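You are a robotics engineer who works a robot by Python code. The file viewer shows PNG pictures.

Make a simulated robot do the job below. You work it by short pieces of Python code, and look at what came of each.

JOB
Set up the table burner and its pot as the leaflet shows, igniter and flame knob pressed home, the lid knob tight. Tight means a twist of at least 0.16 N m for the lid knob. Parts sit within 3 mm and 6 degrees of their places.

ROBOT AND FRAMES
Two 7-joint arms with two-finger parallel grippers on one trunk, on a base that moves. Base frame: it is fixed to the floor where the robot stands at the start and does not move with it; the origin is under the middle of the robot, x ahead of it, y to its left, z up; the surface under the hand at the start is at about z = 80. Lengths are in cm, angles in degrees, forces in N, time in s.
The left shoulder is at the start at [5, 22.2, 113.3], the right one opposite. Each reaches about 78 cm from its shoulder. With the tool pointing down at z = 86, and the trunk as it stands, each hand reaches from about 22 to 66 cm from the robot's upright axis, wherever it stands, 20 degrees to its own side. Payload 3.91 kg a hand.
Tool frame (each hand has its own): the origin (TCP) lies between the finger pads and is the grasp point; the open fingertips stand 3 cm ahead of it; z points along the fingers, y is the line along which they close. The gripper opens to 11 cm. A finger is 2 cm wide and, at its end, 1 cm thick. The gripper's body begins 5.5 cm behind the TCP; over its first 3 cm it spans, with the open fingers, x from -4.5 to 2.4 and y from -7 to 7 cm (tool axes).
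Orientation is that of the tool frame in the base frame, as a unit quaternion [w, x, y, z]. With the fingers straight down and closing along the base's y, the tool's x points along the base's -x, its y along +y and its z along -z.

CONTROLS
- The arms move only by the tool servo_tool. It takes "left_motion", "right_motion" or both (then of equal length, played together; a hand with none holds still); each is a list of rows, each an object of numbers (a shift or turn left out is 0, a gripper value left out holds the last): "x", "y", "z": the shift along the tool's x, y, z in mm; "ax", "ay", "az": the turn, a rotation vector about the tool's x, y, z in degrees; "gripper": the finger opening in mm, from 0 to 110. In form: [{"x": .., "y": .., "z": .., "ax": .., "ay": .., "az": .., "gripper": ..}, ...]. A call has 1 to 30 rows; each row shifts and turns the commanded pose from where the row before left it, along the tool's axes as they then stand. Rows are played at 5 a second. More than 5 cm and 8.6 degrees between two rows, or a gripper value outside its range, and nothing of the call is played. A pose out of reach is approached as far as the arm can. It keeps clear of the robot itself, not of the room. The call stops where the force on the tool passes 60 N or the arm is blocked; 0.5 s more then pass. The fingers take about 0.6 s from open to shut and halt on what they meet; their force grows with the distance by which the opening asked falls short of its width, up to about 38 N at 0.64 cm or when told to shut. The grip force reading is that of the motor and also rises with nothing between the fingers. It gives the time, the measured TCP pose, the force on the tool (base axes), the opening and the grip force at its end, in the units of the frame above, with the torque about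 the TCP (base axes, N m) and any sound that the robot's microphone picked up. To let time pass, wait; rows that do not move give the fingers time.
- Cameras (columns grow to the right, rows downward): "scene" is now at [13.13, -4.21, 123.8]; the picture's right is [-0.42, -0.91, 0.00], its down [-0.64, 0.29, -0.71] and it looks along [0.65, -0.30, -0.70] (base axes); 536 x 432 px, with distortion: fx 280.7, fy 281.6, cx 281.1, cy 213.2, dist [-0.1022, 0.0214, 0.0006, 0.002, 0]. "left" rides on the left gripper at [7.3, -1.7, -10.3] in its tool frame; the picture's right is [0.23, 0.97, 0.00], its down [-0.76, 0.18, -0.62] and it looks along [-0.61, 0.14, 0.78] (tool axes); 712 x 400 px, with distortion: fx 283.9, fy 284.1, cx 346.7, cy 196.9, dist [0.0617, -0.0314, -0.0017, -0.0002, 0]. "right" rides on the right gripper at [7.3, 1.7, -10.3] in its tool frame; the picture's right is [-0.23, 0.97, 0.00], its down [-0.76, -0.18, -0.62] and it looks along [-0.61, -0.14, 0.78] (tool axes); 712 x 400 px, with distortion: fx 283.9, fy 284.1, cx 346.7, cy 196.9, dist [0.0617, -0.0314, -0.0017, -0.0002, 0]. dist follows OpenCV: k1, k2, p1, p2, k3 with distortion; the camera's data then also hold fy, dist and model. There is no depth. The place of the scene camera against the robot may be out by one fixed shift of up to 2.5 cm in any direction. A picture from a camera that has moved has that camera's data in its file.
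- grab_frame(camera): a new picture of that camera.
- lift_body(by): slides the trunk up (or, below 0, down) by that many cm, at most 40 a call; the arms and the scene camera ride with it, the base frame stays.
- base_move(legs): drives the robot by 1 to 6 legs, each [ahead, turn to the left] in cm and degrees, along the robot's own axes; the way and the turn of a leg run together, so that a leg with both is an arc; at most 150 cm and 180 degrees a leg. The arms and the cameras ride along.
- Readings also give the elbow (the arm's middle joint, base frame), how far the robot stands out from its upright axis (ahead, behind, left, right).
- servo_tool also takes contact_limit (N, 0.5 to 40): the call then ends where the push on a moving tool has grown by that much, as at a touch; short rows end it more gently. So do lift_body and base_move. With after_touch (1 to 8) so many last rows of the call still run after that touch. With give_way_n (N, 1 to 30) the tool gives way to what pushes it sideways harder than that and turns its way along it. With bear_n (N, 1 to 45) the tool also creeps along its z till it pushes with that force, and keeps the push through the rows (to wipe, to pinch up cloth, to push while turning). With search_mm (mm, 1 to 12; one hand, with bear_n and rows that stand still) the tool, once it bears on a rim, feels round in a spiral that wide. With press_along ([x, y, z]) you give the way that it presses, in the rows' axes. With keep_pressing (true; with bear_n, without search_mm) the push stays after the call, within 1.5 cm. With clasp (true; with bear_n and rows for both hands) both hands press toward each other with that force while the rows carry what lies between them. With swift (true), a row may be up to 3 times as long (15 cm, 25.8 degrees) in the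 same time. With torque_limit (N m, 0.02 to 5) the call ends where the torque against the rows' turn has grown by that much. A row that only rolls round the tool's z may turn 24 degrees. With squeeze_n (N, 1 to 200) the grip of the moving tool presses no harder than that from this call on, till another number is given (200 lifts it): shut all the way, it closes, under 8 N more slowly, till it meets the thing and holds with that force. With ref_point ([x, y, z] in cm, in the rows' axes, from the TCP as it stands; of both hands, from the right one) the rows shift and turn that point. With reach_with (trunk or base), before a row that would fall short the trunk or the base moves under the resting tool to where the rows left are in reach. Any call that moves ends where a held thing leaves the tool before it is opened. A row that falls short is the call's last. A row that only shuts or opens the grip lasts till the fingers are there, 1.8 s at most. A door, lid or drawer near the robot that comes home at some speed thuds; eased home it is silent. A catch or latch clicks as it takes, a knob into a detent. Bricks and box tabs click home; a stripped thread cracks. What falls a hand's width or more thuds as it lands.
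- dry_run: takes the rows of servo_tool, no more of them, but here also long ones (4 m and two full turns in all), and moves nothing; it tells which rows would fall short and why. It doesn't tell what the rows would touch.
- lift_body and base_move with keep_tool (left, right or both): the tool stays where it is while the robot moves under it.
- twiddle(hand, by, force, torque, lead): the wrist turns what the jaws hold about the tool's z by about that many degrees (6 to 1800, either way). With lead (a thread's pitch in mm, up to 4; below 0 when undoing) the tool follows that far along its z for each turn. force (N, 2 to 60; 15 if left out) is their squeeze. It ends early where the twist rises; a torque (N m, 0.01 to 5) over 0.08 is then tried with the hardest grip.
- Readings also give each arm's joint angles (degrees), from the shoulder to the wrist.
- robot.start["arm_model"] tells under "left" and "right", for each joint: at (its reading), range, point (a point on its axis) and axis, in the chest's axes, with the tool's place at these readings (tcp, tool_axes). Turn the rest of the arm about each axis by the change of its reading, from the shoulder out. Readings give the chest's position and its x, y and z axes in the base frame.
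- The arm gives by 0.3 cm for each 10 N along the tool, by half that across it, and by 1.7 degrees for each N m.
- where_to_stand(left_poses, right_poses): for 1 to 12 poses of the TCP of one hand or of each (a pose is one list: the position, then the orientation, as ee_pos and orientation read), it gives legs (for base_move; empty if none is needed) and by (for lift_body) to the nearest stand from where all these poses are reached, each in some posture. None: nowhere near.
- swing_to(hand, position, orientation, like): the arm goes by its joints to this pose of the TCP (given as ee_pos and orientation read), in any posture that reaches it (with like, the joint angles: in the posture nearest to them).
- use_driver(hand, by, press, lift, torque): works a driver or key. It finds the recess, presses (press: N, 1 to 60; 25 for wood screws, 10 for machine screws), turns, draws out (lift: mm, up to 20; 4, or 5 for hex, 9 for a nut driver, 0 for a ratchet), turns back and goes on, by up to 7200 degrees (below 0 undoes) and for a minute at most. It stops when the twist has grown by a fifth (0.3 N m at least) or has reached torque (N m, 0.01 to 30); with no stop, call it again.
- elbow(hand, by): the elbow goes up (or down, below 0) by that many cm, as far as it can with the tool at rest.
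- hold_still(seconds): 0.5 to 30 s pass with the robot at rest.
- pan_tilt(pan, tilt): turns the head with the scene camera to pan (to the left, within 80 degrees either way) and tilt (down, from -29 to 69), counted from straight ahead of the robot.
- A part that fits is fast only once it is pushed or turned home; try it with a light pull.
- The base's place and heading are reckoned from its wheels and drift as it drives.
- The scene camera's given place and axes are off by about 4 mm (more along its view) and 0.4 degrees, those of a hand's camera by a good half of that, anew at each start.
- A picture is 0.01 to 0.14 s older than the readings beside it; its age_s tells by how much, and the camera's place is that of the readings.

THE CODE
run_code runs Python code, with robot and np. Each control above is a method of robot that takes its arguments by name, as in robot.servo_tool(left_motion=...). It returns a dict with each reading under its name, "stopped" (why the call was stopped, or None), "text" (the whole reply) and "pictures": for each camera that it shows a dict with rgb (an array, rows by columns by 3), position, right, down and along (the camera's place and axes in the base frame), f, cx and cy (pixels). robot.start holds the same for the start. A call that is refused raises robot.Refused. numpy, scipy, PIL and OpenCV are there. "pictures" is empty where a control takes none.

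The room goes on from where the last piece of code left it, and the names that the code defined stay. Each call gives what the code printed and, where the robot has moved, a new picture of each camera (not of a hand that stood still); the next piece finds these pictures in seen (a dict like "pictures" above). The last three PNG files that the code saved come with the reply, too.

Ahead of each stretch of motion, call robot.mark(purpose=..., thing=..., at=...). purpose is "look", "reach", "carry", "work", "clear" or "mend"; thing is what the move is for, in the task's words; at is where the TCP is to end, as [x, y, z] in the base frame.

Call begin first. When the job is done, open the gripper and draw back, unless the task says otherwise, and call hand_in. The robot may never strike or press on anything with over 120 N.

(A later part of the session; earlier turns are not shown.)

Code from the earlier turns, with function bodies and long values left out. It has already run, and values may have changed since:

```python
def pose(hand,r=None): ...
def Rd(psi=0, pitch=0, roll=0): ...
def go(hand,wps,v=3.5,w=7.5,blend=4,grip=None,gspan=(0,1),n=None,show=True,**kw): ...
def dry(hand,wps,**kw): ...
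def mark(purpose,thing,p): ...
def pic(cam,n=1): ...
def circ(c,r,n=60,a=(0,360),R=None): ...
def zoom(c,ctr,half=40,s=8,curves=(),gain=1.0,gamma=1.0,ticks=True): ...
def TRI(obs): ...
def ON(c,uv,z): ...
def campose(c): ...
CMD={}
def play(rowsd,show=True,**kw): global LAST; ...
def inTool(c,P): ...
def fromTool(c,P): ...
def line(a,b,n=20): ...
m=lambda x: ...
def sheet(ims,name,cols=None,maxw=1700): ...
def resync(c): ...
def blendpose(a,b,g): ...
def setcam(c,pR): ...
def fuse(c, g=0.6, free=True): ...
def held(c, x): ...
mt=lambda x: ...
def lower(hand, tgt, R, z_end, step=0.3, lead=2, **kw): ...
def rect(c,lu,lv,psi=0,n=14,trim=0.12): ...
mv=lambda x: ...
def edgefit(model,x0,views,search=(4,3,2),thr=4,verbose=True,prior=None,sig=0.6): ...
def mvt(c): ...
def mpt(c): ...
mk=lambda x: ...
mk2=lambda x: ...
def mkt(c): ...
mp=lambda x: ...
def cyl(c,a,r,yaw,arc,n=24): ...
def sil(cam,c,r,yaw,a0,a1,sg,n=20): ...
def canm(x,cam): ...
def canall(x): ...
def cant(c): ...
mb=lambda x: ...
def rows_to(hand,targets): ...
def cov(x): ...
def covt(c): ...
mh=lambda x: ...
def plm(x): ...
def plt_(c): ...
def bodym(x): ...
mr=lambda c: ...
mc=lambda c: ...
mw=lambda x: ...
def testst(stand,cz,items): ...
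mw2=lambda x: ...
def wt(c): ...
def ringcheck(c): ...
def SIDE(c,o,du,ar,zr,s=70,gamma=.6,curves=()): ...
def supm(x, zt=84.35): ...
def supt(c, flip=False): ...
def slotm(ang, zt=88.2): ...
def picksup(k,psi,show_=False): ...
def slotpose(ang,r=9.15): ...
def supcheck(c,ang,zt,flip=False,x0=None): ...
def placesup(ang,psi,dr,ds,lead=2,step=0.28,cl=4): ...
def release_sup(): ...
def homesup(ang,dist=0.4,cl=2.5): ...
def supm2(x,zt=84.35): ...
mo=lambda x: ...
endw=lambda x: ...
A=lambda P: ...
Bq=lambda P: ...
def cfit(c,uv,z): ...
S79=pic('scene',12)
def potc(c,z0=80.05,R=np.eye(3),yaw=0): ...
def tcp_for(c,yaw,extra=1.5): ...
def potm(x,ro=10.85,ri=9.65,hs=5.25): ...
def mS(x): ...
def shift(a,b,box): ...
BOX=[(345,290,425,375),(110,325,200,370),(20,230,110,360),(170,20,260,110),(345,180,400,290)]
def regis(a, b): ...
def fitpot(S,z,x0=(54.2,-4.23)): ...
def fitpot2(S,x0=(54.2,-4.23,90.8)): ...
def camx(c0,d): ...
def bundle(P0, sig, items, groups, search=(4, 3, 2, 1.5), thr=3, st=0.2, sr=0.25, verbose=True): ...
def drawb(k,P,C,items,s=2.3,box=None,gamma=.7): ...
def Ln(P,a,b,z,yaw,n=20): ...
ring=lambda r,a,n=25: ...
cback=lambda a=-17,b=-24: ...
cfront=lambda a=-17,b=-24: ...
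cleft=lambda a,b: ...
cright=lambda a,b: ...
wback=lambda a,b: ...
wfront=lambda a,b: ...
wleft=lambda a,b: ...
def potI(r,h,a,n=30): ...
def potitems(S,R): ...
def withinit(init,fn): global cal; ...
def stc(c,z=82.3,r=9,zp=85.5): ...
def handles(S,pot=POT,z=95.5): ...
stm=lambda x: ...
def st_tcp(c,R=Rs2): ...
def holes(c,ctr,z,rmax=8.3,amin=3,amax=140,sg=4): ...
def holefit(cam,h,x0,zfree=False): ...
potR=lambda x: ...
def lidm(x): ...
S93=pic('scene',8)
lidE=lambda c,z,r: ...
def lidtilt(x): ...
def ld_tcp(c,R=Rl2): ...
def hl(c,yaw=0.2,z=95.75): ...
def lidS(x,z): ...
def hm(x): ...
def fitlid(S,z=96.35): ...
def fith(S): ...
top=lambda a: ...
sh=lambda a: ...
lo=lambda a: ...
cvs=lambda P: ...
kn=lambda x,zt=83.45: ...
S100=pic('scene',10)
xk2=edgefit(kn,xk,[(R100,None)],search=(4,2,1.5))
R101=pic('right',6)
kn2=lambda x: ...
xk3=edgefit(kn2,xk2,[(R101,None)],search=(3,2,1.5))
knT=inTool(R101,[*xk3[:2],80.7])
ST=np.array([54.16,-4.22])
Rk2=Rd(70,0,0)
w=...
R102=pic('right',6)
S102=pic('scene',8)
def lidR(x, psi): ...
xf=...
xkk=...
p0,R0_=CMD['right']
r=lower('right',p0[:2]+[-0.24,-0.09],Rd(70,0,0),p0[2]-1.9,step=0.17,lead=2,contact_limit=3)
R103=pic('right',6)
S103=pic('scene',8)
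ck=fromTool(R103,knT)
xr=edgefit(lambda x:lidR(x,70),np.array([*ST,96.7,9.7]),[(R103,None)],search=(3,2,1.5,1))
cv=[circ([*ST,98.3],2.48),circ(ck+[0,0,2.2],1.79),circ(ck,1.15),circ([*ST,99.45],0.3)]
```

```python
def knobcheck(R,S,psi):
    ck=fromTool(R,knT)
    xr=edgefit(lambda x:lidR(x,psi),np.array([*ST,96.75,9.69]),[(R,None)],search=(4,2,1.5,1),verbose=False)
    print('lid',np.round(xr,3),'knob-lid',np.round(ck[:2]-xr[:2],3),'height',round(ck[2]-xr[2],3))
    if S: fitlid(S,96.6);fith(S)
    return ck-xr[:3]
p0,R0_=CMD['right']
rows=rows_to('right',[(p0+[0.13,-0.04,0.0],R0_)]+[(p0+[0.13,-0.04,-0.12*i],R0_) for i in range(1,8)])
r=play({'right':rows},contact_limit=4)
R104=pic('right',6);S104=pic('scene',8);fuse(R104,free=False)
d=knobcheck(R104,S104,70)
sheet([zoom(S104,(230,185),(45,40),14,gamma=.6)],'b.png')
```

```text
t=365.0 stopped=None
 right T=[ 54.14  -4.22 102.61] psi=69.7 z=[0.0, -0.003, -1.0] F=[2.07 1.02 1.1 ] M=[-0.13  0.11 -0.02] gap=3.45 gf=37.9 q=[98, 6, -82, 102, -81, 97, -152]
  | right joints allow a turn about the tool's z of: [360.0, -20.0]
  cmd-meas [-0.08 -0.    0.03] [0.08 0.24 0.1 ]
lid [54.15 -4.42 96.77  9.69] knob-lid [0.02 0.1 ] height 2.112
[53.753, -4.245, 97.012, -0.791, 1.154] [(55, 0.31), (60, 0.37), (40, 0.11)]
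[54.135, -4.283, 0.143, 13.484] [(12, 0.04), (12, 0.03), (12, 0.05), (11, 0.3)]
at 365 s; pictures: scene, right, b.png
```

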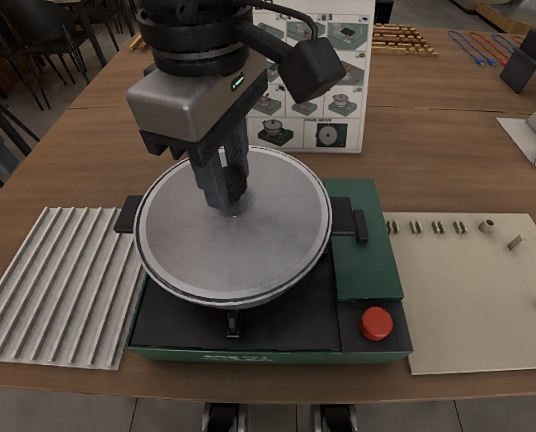

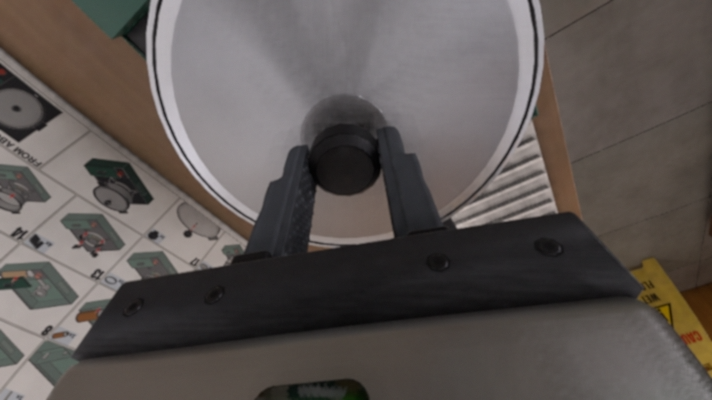

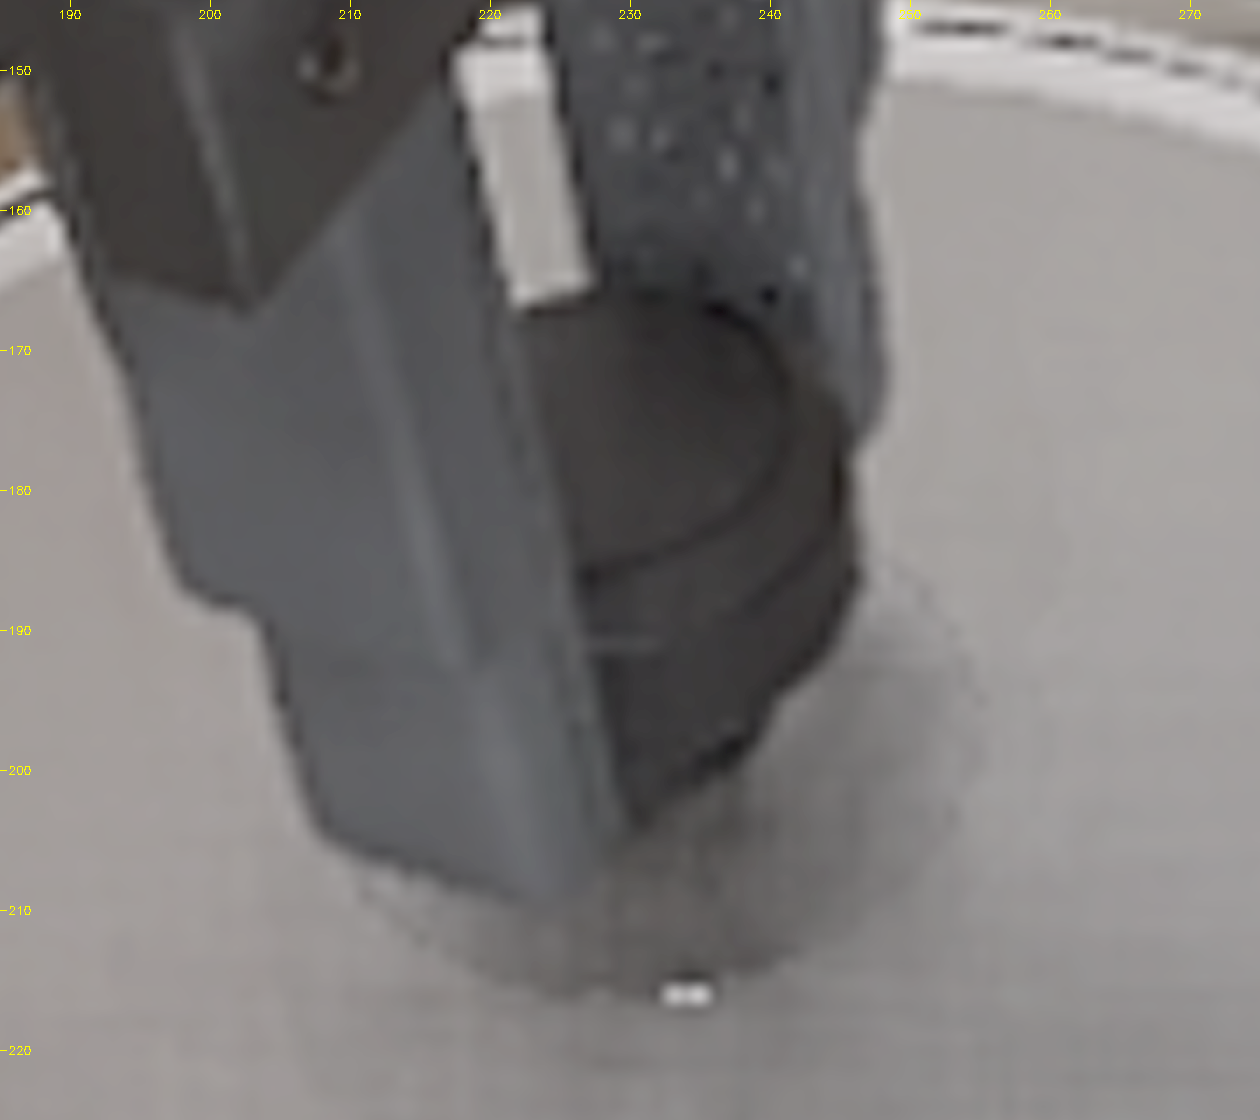

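```python
def potcheck(S,x0=(54.06,-4.2)):
    x=edgefit(lambda x:[circ([x[0],x[1],96.66],10.891,60,(100,200)),circ([x[0],x[1],96.66],10.891,60,(200,340))],np.array(x0),[(S,None)],search=(2,1.5,1),verbose=False)
    ds=[]
    for bx,z in zip(BOX[:2],(88,87)):
        s,cc=shift(S79,S,bx);uv=np.array([(bx[0]+bx[2])/2,(bx[1]+bx[3])/2]);ds.append((ON(S,uv+s,z)-ON(S79,uv,z))[:2])
    h=edgefit(lambda x:hm([x[0],x[1],x[2],95.75,2.5,13.465]),np.array([x[0]+0.1,x[1],0.2]),[(S,None)],search=(3,2,1.5),verbose=False)
    d=np.mean(ds,0);print('pot rim',np.round(x-d,3),'handles',np.round(h[:2]-d-[0.1,0],3),'yaw',round(h[2],2),'cam drift',np.round(ds,2).tolist())
    return x-d
for S in (S93,S100,S102,S103): potcheck(S)
potcheck(S104,(54.06,-4.28))
edgefit(lambda x:lidS([x[0],x[1],10.40,x[3],x[4]],x[2]),np.array([54.16,-4.35,96.6,0,0]),[(S104,None)],search=(1.5,1))
sheet([zoom(S103,(235,220),(135,95),6,gamma=1),zoom(S104,(235,220),(135,95),6,gamma=1)],'b.png',1,maxw=2000)
```

```text
pot rim [54.05 -4.2 ] handles [54.06 -4.18] yaw 0.25 cam drift [[0.02, 0.02], [-0.02, 0.02]]
pot rim [54.05 -4.2 ] handles [54.06 -4.18] yaw 0.23 cam drift [[0.01, -0.01], [0.02, -0.01]]
pot rim [54.08 -4.22] handles [54.07 -4.19] yaw 0.13 cam drift [[-0.07, 0.03], [0.02, -0.01]]
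pot rim [54.08 -4.22] handles [54.07 -4.19] yaw 0.14 cam drift [[-0.07, 0.03], [0.02, -0.01]]
pot rim [54.04 -4.31] handles [54.06 -4.28] yaw 0.14 cam drift [[-0.07, 0.02], [0.02, -0.01]]
[54.14, -4.365, 96.584, 0.199, 0.189] [(54, 0.08), (60, 0.1), (40, 0.07)]
at 365 s; pictures: b.png
```

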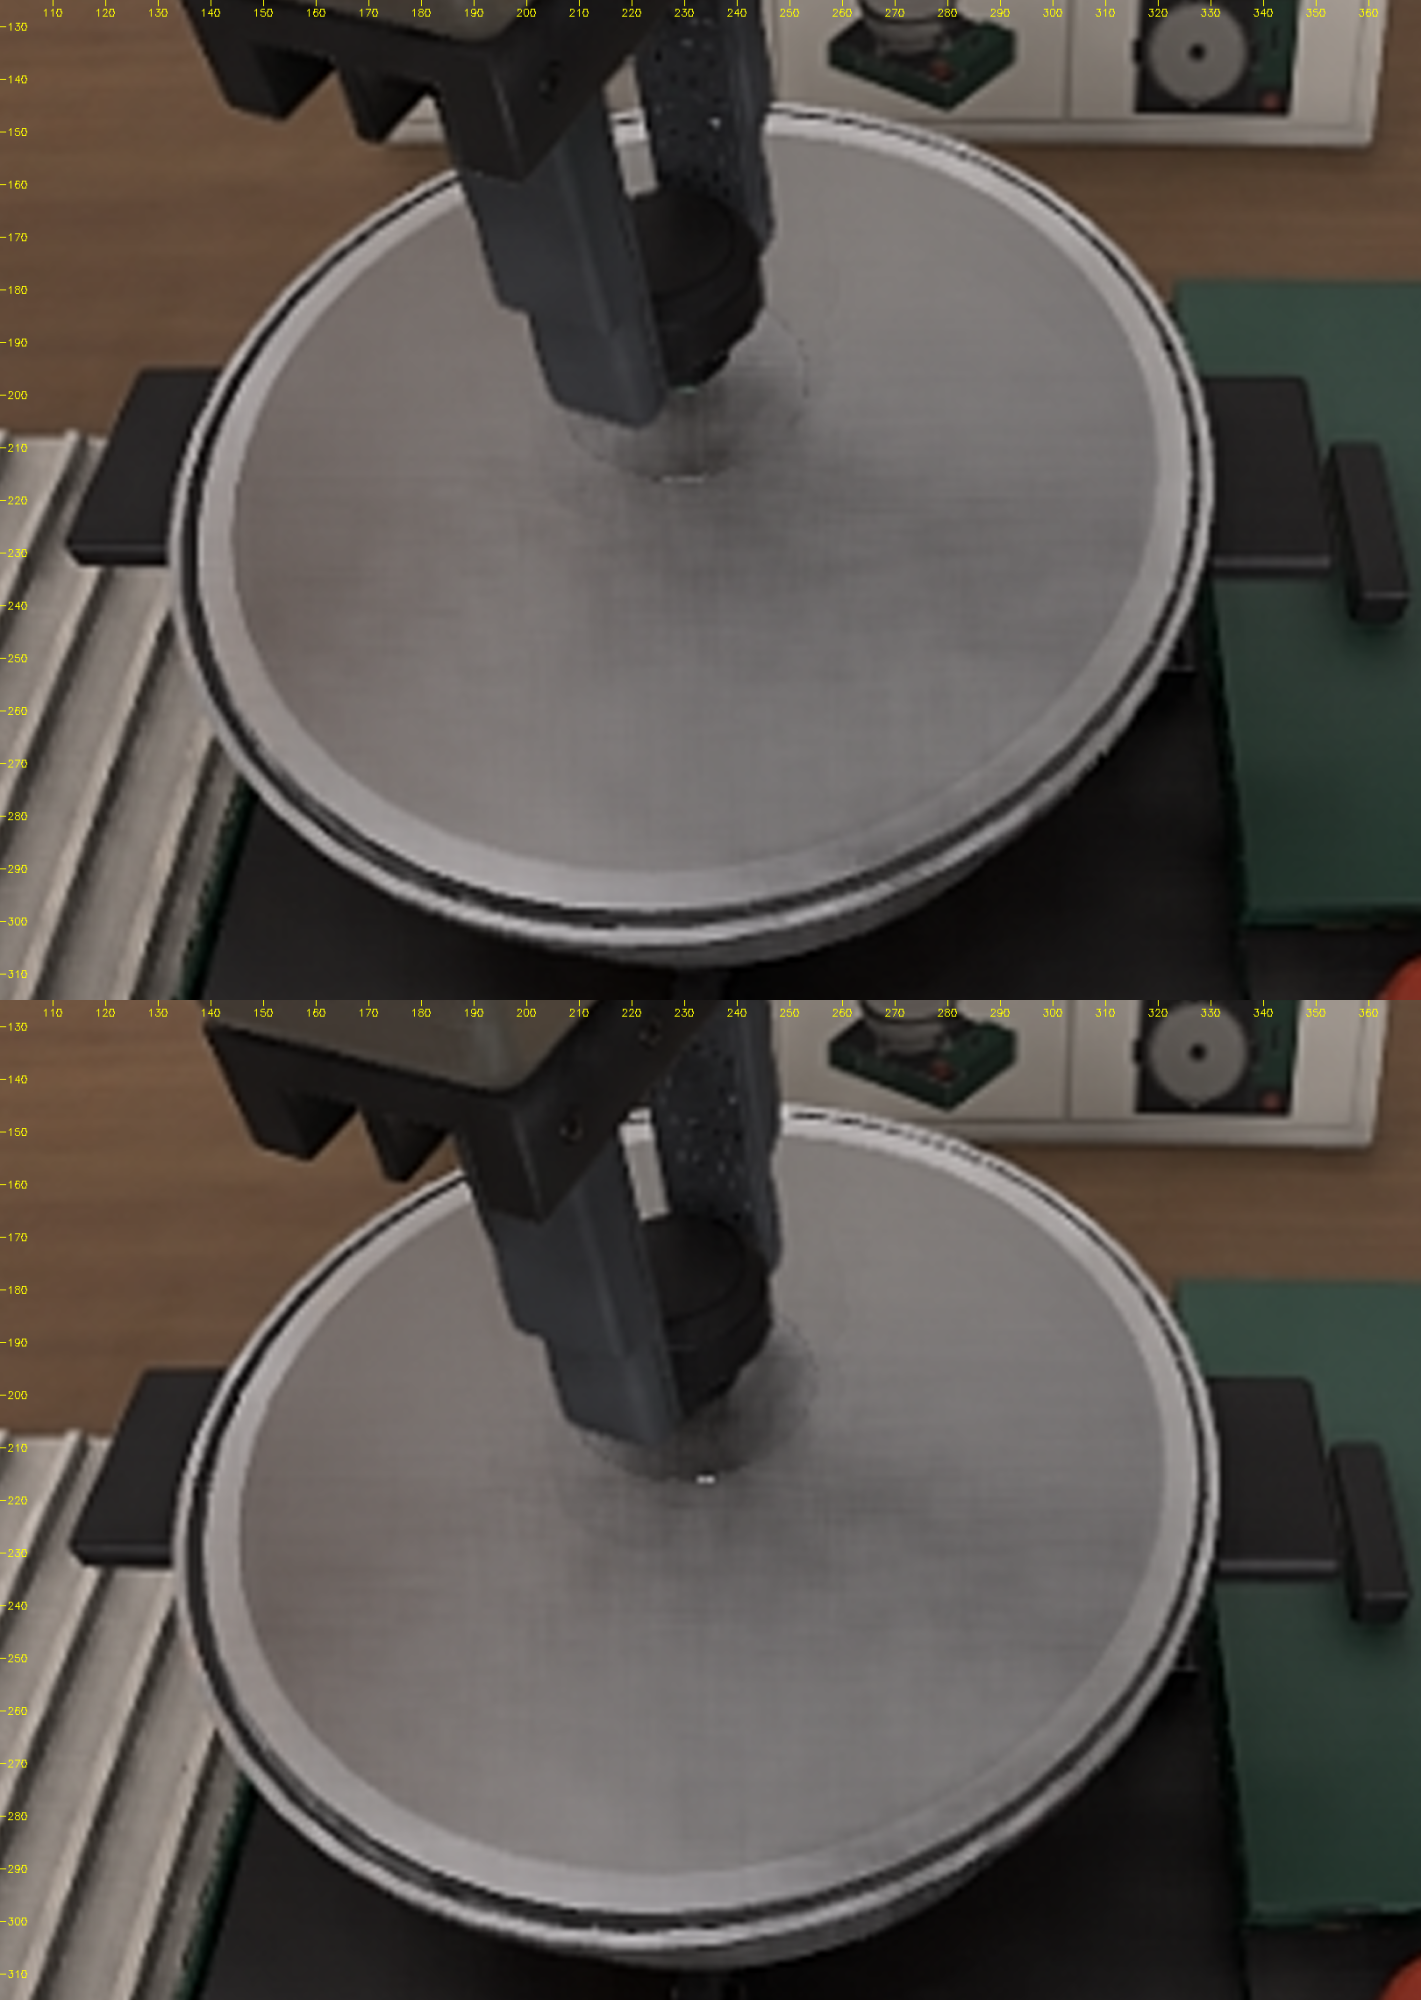

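```python
mark('work','lid knob',[54.2,-4.15,102.1])
p0,R0_=CMD['right']
rows=rows_to('right',[(p0+[0.06,0.09,-0.03],R0_)]+[(p0+[0.06,0.09,-0.03-0.1*i],R0_) for i in range(1,7)])
r=play({'right':rows},contact_limit=4.5)
print([l for l in r['text'].split('\n') if 'sound' in l or 'click' in l])
R105=pic('right',6);S105=pic('scene',8);fuse(R105,free=False)
def knobcheck(R,S,psi,lid0=None):
    ck=fromTool(R,knT)
    xr=edgefit(lambda x:lidR(x,psi),np.array([*(ck[:2]),96.75,9.69]),[(R,None)],search=(4,2,1.5,1),verbose=False)
    print('lid',np.round(xr,3),'knob-lid',np.round(ck[:2]-xr[:2],3),'height',round(ck[2]-xr[2],3))
    if S:
        p=potcheck(S,(54.06,-4.26))
        edgefit(lambda x:lidS([x[0],x[1],10.40,x[3],x[4]],x[2]),np.array([p[0]+.05,p[1],96.6,0,0]),[(S,None)],search=(1.5,1))
knobcheck(R105,S105,70)
```

```text
t=366.1 stopped=stopped in row 3 (right hand): the force on the tool changed by as much as was asked; the commanded pose now lies on the row's line, as far along as the tool got
 right T=[ 54.14  -4.17 102.61] psi=69.7 z=[0.0, -0.003, -1.0] F=[-0.15  0.37  0.5 ] M=[ 0.   -0.01  0.  ] gap=3.45 gf=37.3 q=[98, 6, -82, 102, -81, 97, -152]
  | right joints allow a turn about the tool's z of: [360.0, -20.0]
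  | stopped in row 3 (right hand): the force on the tool changed by as much as was asked; the commanded pose now lies on the row's line, as far along as the tool got
  cmd-meas [0. 0. 0.] [0. 0. 0.]
[]
lid [54.15 -4.38 96.77  9.69] knob-lid [0.03 0.11] height 2.11
pot rim [54.05 -4.27] handles [54.05 -4.25] yaw 0.16 cam drift [[-0.07, 0.03], [0.02, 0.0]]
[54.148, -4.306, 96.577, 0.162, 0.187] [(55, 0.09), (60, 0.11), (40, 0.07)]
at 366 s; pictures: scene
```

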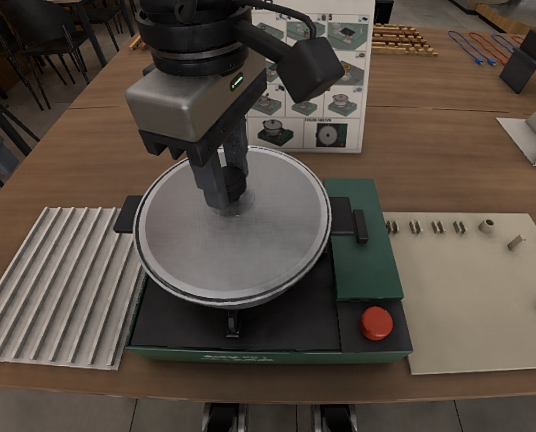

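```python
try:
    r=play({'right':[{'az':10}]+[{'az':20}]*14+[{'az':10}]},bear_n=4,torque_limit=0.12,ref_point=[0.09,-0.02,0])
    print(r['text'][:200]);print([l for l in r['text'].split('\n') if not any(l.startswith(k) for k in ('left_','right_','time','chest','trunk','robot','stands','head'))])
    R106=pic('right',6);S106=pic('scene',8);fuse(R106,free=False)
    p,R=pose('right');psi=np.degrees(np.arctan2(-R[1,0],-R[0,0]))
    knobcheck(R106,S106,psi)
except robot.Refused as e: print('refused',e)
```

```text
t=369.7 stopped=None
 right T=[ 54.04  -4.16 102.52] psi=129.7 z=[0.002, 0.001, -1.0] F=[0.65 0.25 6.  ] M=[-0.03  0.01  0.05] gap=3.45 gf=38.2 q=[118, 5, -102, 102, -64, 77, 142]
  | right joints allow a turn about the tool's z of: [60.0, -320.0]
  cmd-meas [0. 0. 0.] [0. 0. 0.]
time_s: 369.7
left_ee_pos: [58.85, -0.35, 104.95]
left_orientation: [0.001, 0.187, 0.982, 0.0]
left_contact_force: [0.2, -0.4, 0.6]
left_moment: [-0.02, -0.03, -0.01]
left_finger_gap: 1.58
left_grippe
["right joints allow a turn about the tool's z of: [60.0, -320.0]"]
lid [54.22 -4.3  96.74  9.71] knob-lid [-0.1   0.09] height 2.04
pot rim [54.03 -4.25] handles [54.04 -4.23] yaw 0.15 cam drift [[-0.04, 0.03], [0.02, -0.0]]
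[54.15, -4.245, 96.595, 0.065, 0.277] [(59, 0.06), (60, 0.12), (39, 0.11)]
at 370 s; pictures: scene, right
```

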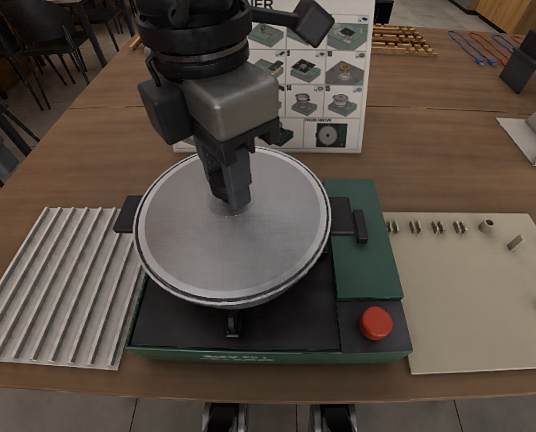

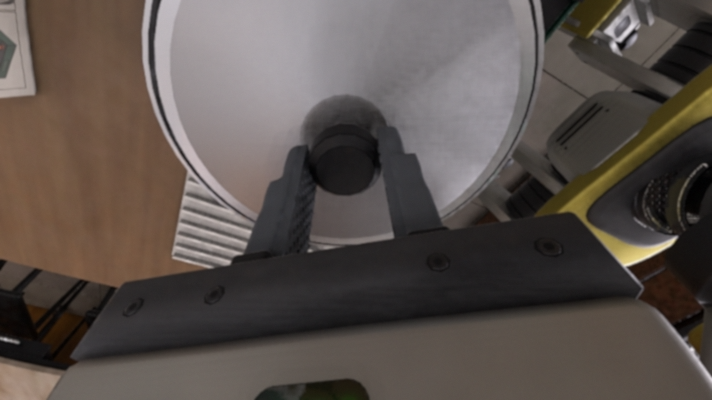

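```python
def ramp(total,mx=24):
    n=int(np.ceil(abs(total)/mx))+1;w=np.ones(n);w[0]=w[-1]=0.5;w*=total/w.sum()
    return [{'az':round(float(a),2)} for a in w]
def extra(r): 
    e=[l for l in r['text'].split('\n') if not any(l.startswith(k) for k in ('left','right','time','chest','trunk','robot','stands','head'))]
    if e: print('  extra',e)
def check(name):
    R=pic('right',6);S=pic('scene',8);fuse(R,free=False);globals()['R'+name]=R;globals()['S'+name]=S
    p,Rr=pose('right');psi=np.degrees(np.arctan2(-Rr[1,0],-Rr[0,0]));knobcheck(R,S,psi)
    # the knob's place in the tool
    ck=fromTool(R,knT)
    x=edgefit(lambda x:[circ([x[0],x[1],ck[2]+2.2],x[2],16,(psi-42,psi+42)),circ([x[0],x[1],ck[2]+1.25],x[2],16,(psi+135,psi+210))],np.array([*ck[:2],1.8]),[(R,None)],search=(3,2,1.5),verbose=False)
    print('knob in tool',np.round(inTool(R,[x[0],x[1],ck[2]]),3),'r',round(x[2],3))
def cycle(back,fwd,dx=0,dy=0,dz=-1.0,bear=5,tl=0.12):
    r=play({'right':[{'gripper':43,'z':dz},{'x':dx,'y':dy}]+ramp(-back)},show=True)
    r=play({'right':[{'gripper':0},{'x':0}]},squeeze_n=200)
    r=play({'right':ramp(fwd,21)},bear_n=bear,torque_limit=tl);extra(r)
    return r
r=cycle(310,345,dx=1.3,dy=-0.2,dz=-1.2)
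check('107')
```

```text
t=373.5 stopped=None
 right T=[ 54.16  -4.36 102.55] psi=80.0 z=[-0.003, 0.003, -1.0] F=[-0.68  0.38  0.3 ] M=[-0.02  0.02 -0.03] gap=4.36 gf=0.0 q=[95, 6, -80, 102, -83, 99, -162]
  | right joints allow a turn about the tool's z of: [360.0, -10.0]
  cmd-meas [-0.02  0.11  0.09] [-0.06 -0.32 -0.23]
t=374.3 stopped=None
 right T=[ 54.18  -4.37 102.54] psi=80.0 z=[-0.005, 0.004, -1.0] F=[0.28 0.11 0.5 ] M=[ 0.02 -0.02 -0.02] gap=3.46 gf=38.6 q=[95, 6, -80, 102, -83, 99, -162]
  | right joints allow a turn about the tool's z of: [360.0, -10.0]
  cmd-meas [-0.04  0.12  0.1 ] [-0.14 -0.4  -0.23]
t=378.4 stopped=None
 right T=[ 54.2   -4.27 102.31] psi=95.0 z=[-0.003, -0.001, -1.0] F=[-0.58 -0.44  4.3 ] M=[-0.05  0.05 -0.01] gap=3.46 gf=38.2 q=[123, 4, -106, 102, -59, 72, 174]
  | right joints allow a turn about the tool's z of: [20.0, -350.0]
  cmd-meas [0. 0. 0.] [0. 0. 0.]
lid [54.27 -4.31 96.67  9.7 ] knob-lid [-0.03  0.04] height 1.878
pot rim [54.02 -4.25] handles [54.04 -4.23] yaw 0.09 cam drift [[-0.01, 0.02], [0.03, -0.02]]
[54.217, -4.253, 96.581, 0.081, 0.392] [(53, 0.09), (60, 0.11), (40, 0.09)]
knob in tool [-0.08 -0.04  3.78] r 1.806
at 378 s; pictures: scene, right
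```

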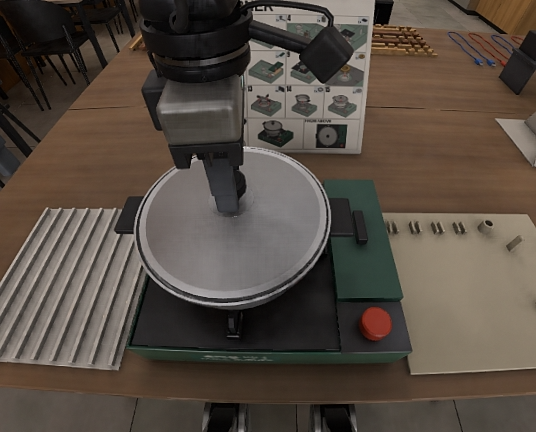

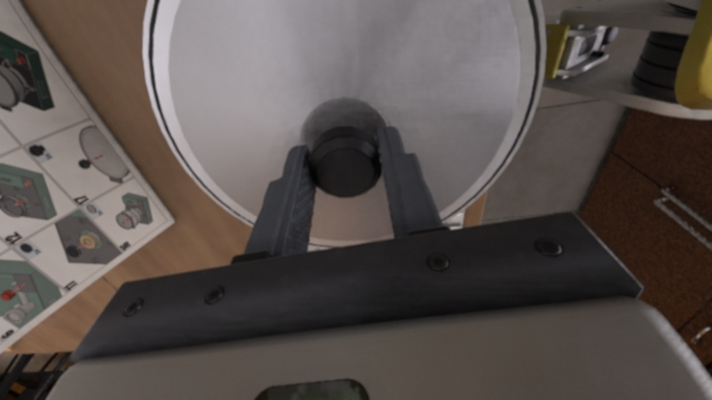

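```python
r=cycle(345,345,dx=0,dy=0,dz=-0.8,bear=4,tl=0.11)
check('108')
```

```text
t=382.7 stopped=None
 right T=[ 54.2   -4.22 102.23] psi=80.0 z=[-0.004, 0.001, -1.0] F=[-0.56 -0.22  0.4 ] M=[ 0.01 -0.01 -0.01] gap=4.32 gf=0.0 q=[95, 6, -81, 102, -83, 98, -162]
  | right joints allow a turn about the tool's z of: [360.0, -10.0]
  cmd-meas [ 0.01 -0.05  0.16] [-0.09 -0.09  0.02]
t=383.5 stopped=None
 right T=[ 54.11  -4.27 102.22] psi=80.2 z=[-0.003, 0.003, -1.0] F=[ 0.04 -0.09  0.8 ] M=[ 0.01  0.03 -0.01] gap=3.42 gf=37.6 q=[95, 6, -81, 102, -83, 98, -162]
  | right joints allow a turn about the tool's z of: [360.0, -10.0]
  cmd-meas [ 0.1  -0.    0.17] [-0.18 -0.02 -0.18]
t=387.6 stopped=None
 right T=[ 54.02  -4.31 102.2 ] psi=94.9 z=[-0.003, -0.001, -1.0] F=[-2.11  1.    4.9 ] M=[-0.03 -0.01  0.05] gap=3.42 gf=38.1 q=[123, 4, -107, 102, -59, 71, 174]
  | right joints allow a turn about the tool's z of: [20.0, -350.0]
  cmd-meas [0. 0. 0.] [0. 0. 0.]
lid [54.1  -4.35 96.83  9.71] knob-lid [-0.03 -0.01] height 1.539
pot rim [54.03 -4.26] handles [54.02 -4.23] yaw 0.08 cam drift [[-0.02, 0.04], [0.02, -0.01]]
[54.129, -4.263, 96.582, 0.051, 0.17] [(53, 0.08), (60, 0.09), (40, 0.11)]
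knob in tool [1.84 0.44 3.79] r 0.979
at 388 s; pictures: scene, right
```

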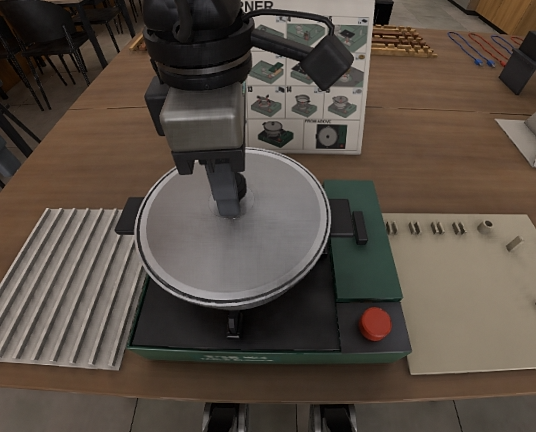

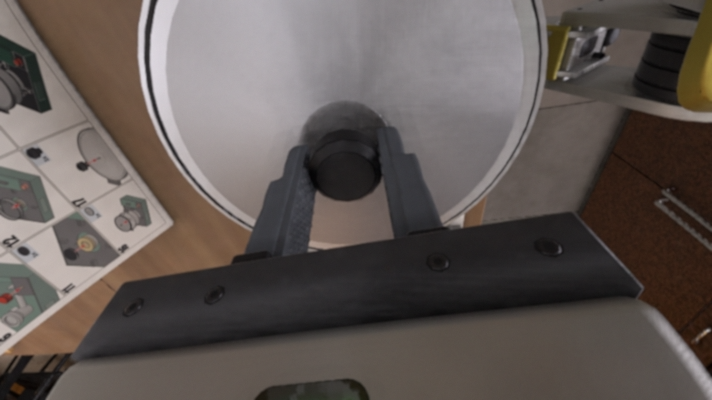

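```python
def kheight(R,h0,verbose=True):
    p,Rr=campose(R);psi=np.degrees(np.arctan2(-Rr[1,0],-Rr[0,0]))
    xr=edgefit(lambda x:lidR([*x[:3],9.7],psi),np.array([*p[:2],96.75]),[(R,None)],search=(4,2,1.5,1),verbose=False)
    m=lambda x:[circ([xr[0]+x[1]*Rr[0,1],xr[1]+x[1]*Rr[1,1],xr[2]+x[0]+2.2],1.8,16,(psi-42,psi+42)),circ([xr[0]+x[1]*Rr[0,1],xr[1]+x[1]*Rr[1,1],xr[2]+x[0]+1.25],1.8,16,(psi+135,psi+210))]
    x=edgefit(m,np.array([h0,0]),[(R,None)],search=(3,2,1.5),verbose=False)
    if verbose: print('h',round(x[0],3),'dy',round(x[1],3),'axis in tool',np.round(inTool(R,[xr[0],xr[1],xr[2]+x[0]]),3))
    return x[0],m(x),xr
ims=[]
for R,h in ((R105,2.25),(R106,2.15),(R107,2.05),(R108,1.95)):
    h,cv,xr=kheight(R,h);ims.append(zoom(R,(346,150),(60,60),7,cv+[circ([xr[0],xr[1],xr[2]+1.6],2.48)],gamma=.6))
sheet(ims,'a.png',2)
```

```text
h 2.286 dy 0.028 axis in tool [ 0.16 -0.04  3.62]
h 2.209 dy 0.041 axis in tool [ 0.18 -0.03  3.61]
h 2.12 dy 0.017 axis in tool [ 0.1  -0.04  3.54]
h 2.038 dy -0.018 axis in tool [ 0.04 -0.05  3.28]
at 388 s; pictures: a.png
```

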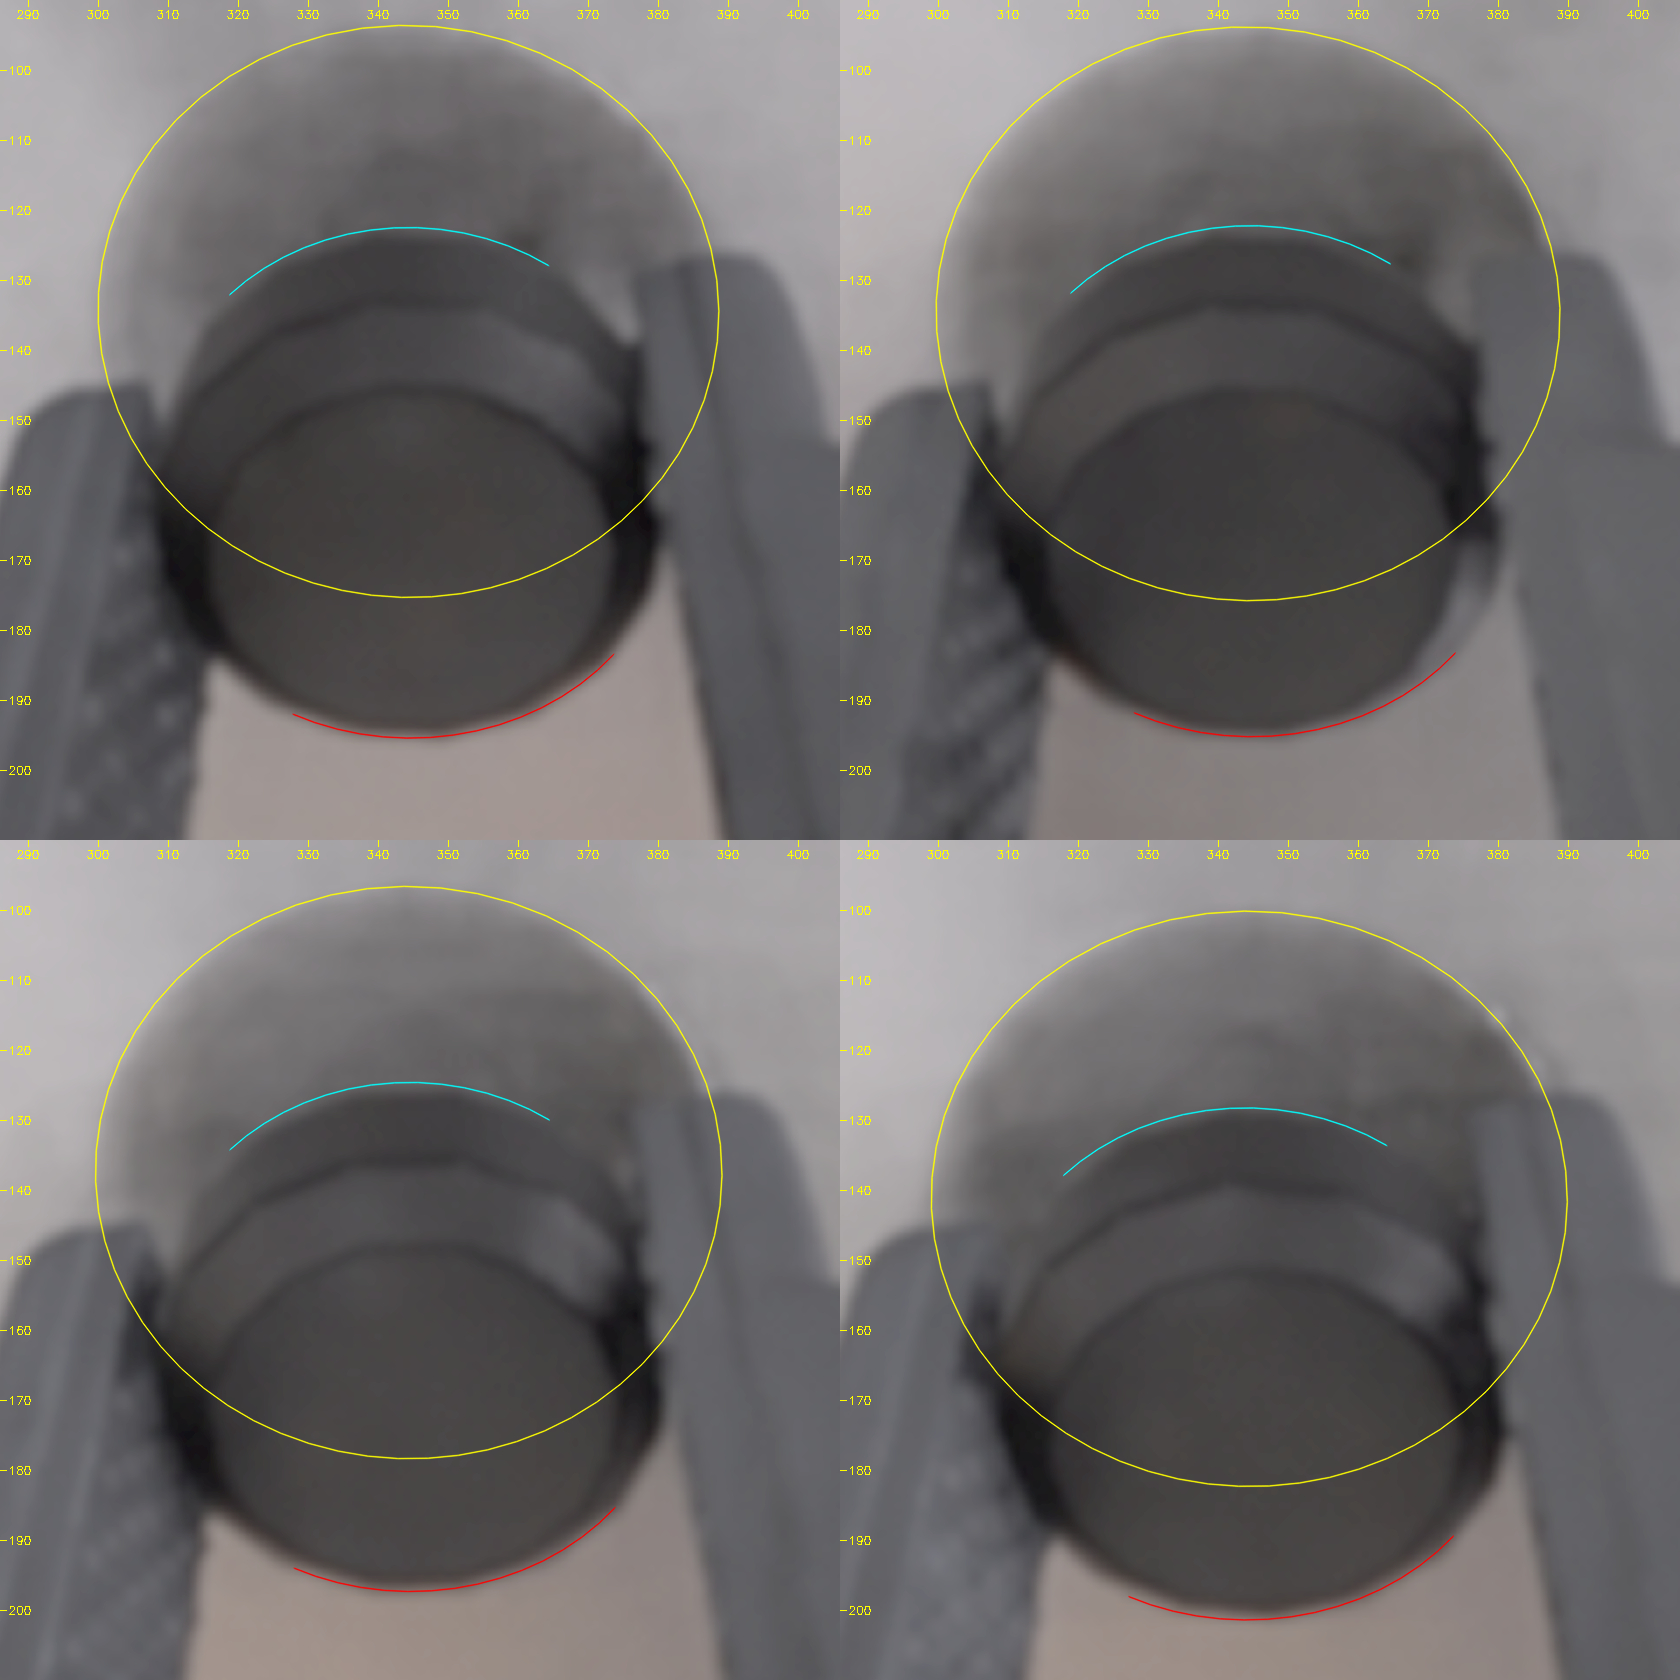

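```python
hprev=2.04;dz=-3.3
for i in range(3):
    r=cycle(345,345,dz=dz,bear=4,tl=0.11)
    R=pic('right',6);S=pic('scene',8);fuse(R,free=False);globals()['R%d'%(109+i)]=R;globals()['S%d'%(109+i)]=S
    h,cv,xr=kheight(R,hprev-0.08);p=potcheck(S,(54.05,-4.25))
    kz=inTool(R,[xr[0],xr[1],xr[2]+h])[2];dz=float(np.clip(-1.8-(3.6-kz)*10,-3.5,-0.8))
    if r['stopped'] or hprev-h<0.04 or np.linalg.norm(p-[54.17,-4.23])>0.22: break
    hprev=h
```

```text
t=391.7 stopped=None
 right T=[ 54.14  -4.36 102.28] psi=80.0 z=[-0.004, 0.001, -1.0] F=[0.43 0.81 0.1 ] M=[0.02 0.02 0.01] gap=4.34 gf=0.0 q=[96, 6, -81, 102, -82, 98, -162]
  | right joints allow a turn about the tool's z of: [360.0, -10.0]
  cmd-meas [-0.12  0.05  0.25] [-0.09 -0.09 -0.09]
t=392.5 stopped=None
 right T=[ 54.13  -4.35 102.27] psi=80.0 z=[-0.006, -0.001, -1.0] F=[-0.61  0.19 -0.5 ] M=[0.01 0.04 0.02] gap=3.42 gf=37.9 q=[96, 6, -81, 102, -82, 98, -162]
  | right joints allow a turn about the tool's z of: [360.0, -10.0]
  cmd-meas [-0.11  0.04  0.26] [-0.01 -0.16 -0.09]
t=396.6 stopped=None
 right T=[ 54.12  -4.26 102.22] psi=94.9 z=[-0.001, -0.002, -1.0] F=[-0.06 -0.67  3.3 ] M=[0.   0.   0.01] gap=3.41 gf=37.9 q=[123, 4, -108, 102, -59, 71, 174]
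  | right joints allow a turn about the tool's z of: [20.0, -350.0]
  cmd-meas [0. 0. 0.] [0. 0. 0.]
h 1.95 dy -0.006 axis in tool [ 0.09 -0.05  3.48]
pot rim [54.02 -4.24] handles [54.03 -4.22] yaw -0.0 cam drift [[-0.02, 0.05], [0.02, -0.0]]
t=400.5 stopped=None
 right T=[ 54.08  -4.26 102.6 ] psi=80.1 z=[-0.005, 0.004, -1.0] F=[0.72 0.07 0.1 ] M=[ 0.02 -0.02 -0.01] gap=4.35 gf=0.0 q=[96, 6, -81, 102, -82, 97, -162]
  | right joints allow a turn about the tool's z of: [360.0, -10.0]
  cmd-meas [ 0.04 -0.01 -0.08] [-0.32 -0.21 -0.24]
t=401.3 stopped=None
 right T=[ 54.09  -4.25 102.59] psi=80.1 z=[-0.005, 0.004, -1.0] F=[-0.69 -0.7  -0.1 ] M=[0.   0.02 0.02] gap=3.41 gf=38.3 q=[96, 6, -81, 102, -82, 97, -162]
  | right joints allow a turn about the tool's z of: [360.0, -10.0]
  cmd-meas [ 0.03 -0.01 -0.07] [-0.32 -0.21 -0.24]
t=403.1 stopped=stopped in row 7 (right hand): the torque grew by the amount asked; the commanded pose is now the measured one
 right T=[ 54.06  -4.23 102.58] psi=-11.7 z=[0.001, 0.006, -1.0] F=[-0.2   0.24 -0.4 ] M=[ 0.    0.02 -0.12] gap=3.41 gf=38.1 q=[100, 6, -85, 102, -79, 94, -71]
  | right joints allow a turn about the tool's z of: [280.0, -100.0]
  | stopped in row 7 (right hand): the torque grew by the amount asked; the commanded pose is now the measured one
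  cmd-meas [0. 0. 0.] [0. 0. 0.]
  extra ['stopped in row 7 (right hand): the torque grew by the amount asked; the commanded pose is now the measured one']
h 1.895 dy -0.017 axis in tool [ 0.03 -0.02  3.74]
pot rim [54.07 -4.25] handles [54.09 -4.21] yaw 2.52 cam drift [[-0.09, 0.01], [0.01, -0.02]]
at 403 s; pictures: scene, right
```

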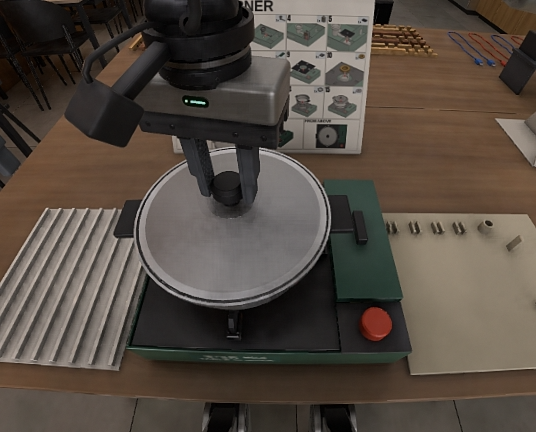

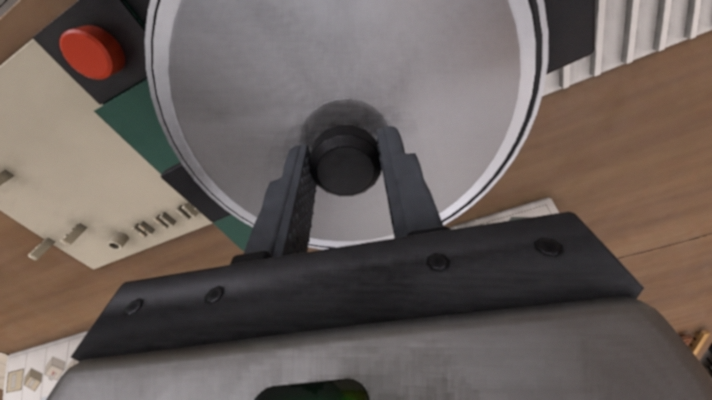

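```python
S=S110
h=edgefit(lambda x:hm([x[0],x[1],x[2],95.75,2.5,13.465]),np.array([54.15,-4.22,2.5]),[(S,None)],search=(4,3,2,1.5))
edgefit(lambda x:lidS([x[0],x[1],10.40,x[3],x[4]],x[2]),np.array([54.1,-4.25,96.6,0,0]),[(S,None)],search=(1.5,1))
sheet([zoom(S,(250,245),(150,120),5.5,hm([*h,95.75,2.5,13.465]),gamma=.6)],'a.png')
print(r['text'])
```

```text
[54.147, -4.216, 2.524] [(12, 0.01), (12, 0.04), (12, 0.16), (11, 0.13)]
[54.089, -4.248, 96.623, 0.013, 0.173] [(55, 0.1), (60, 0.11), (39, 0.08)]
time_s: 403.1
left_ee_pos: [59.05, -0.35, 105.0]
left_orientation: [0.001, 0.187, 0.982, 0.0]
left_contact_force: [-1.0, -0.3, -0.1]
left_moment: [-0.05, -0.01, 0.02]
left_finger_gap: 1.58
left_gripper_force: 0.1
left_joint angles: [97.6, 74.4, -77.0, 122.1, 102.7, -105.8, 49.0]
left_elbow: [48.09, 24.94, 115.65]
right_ee_pos: [48.83, -23.58, 102.58]
right_orientation: [0.001, 0.284, 0.959, 0.003]
right_contact_force: [-0.1, 0.3, -0.4]
right_moment: [0.01, 0.02, -0.12]
right_finger_gap: 3.41
right_gripper_force: 38.1
right_joint angles: [99.7, 6.3, -84.7, 102.5, -79.3, 93.8, -71.0]
right_elbow: [39.78, -51.05, 119.1]
right joints allow a turn about the tool's z of: [280.0, -100.0]
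trunk travel left (down, up): [-38.1, 10.2]
robot x, y, heading: [16.17, -16.67, -20.7]
stands out: [39.9, 29.3, 56.8, 29.3]
chest position: [16.24, -16.84, 113.85]
chest axes: [[0.9346, -0.3557, 0.0001], [0.3557, 0.9346, 0.0], [-0.0001, 0.0001, 1.0]]
head pan, tilt: [-0.1, 52.1]
stopped in row 7 (right hand): the torque grew by the amount asked; the commanded pose is now the measured one
at 403 s; pictures: a.png
```

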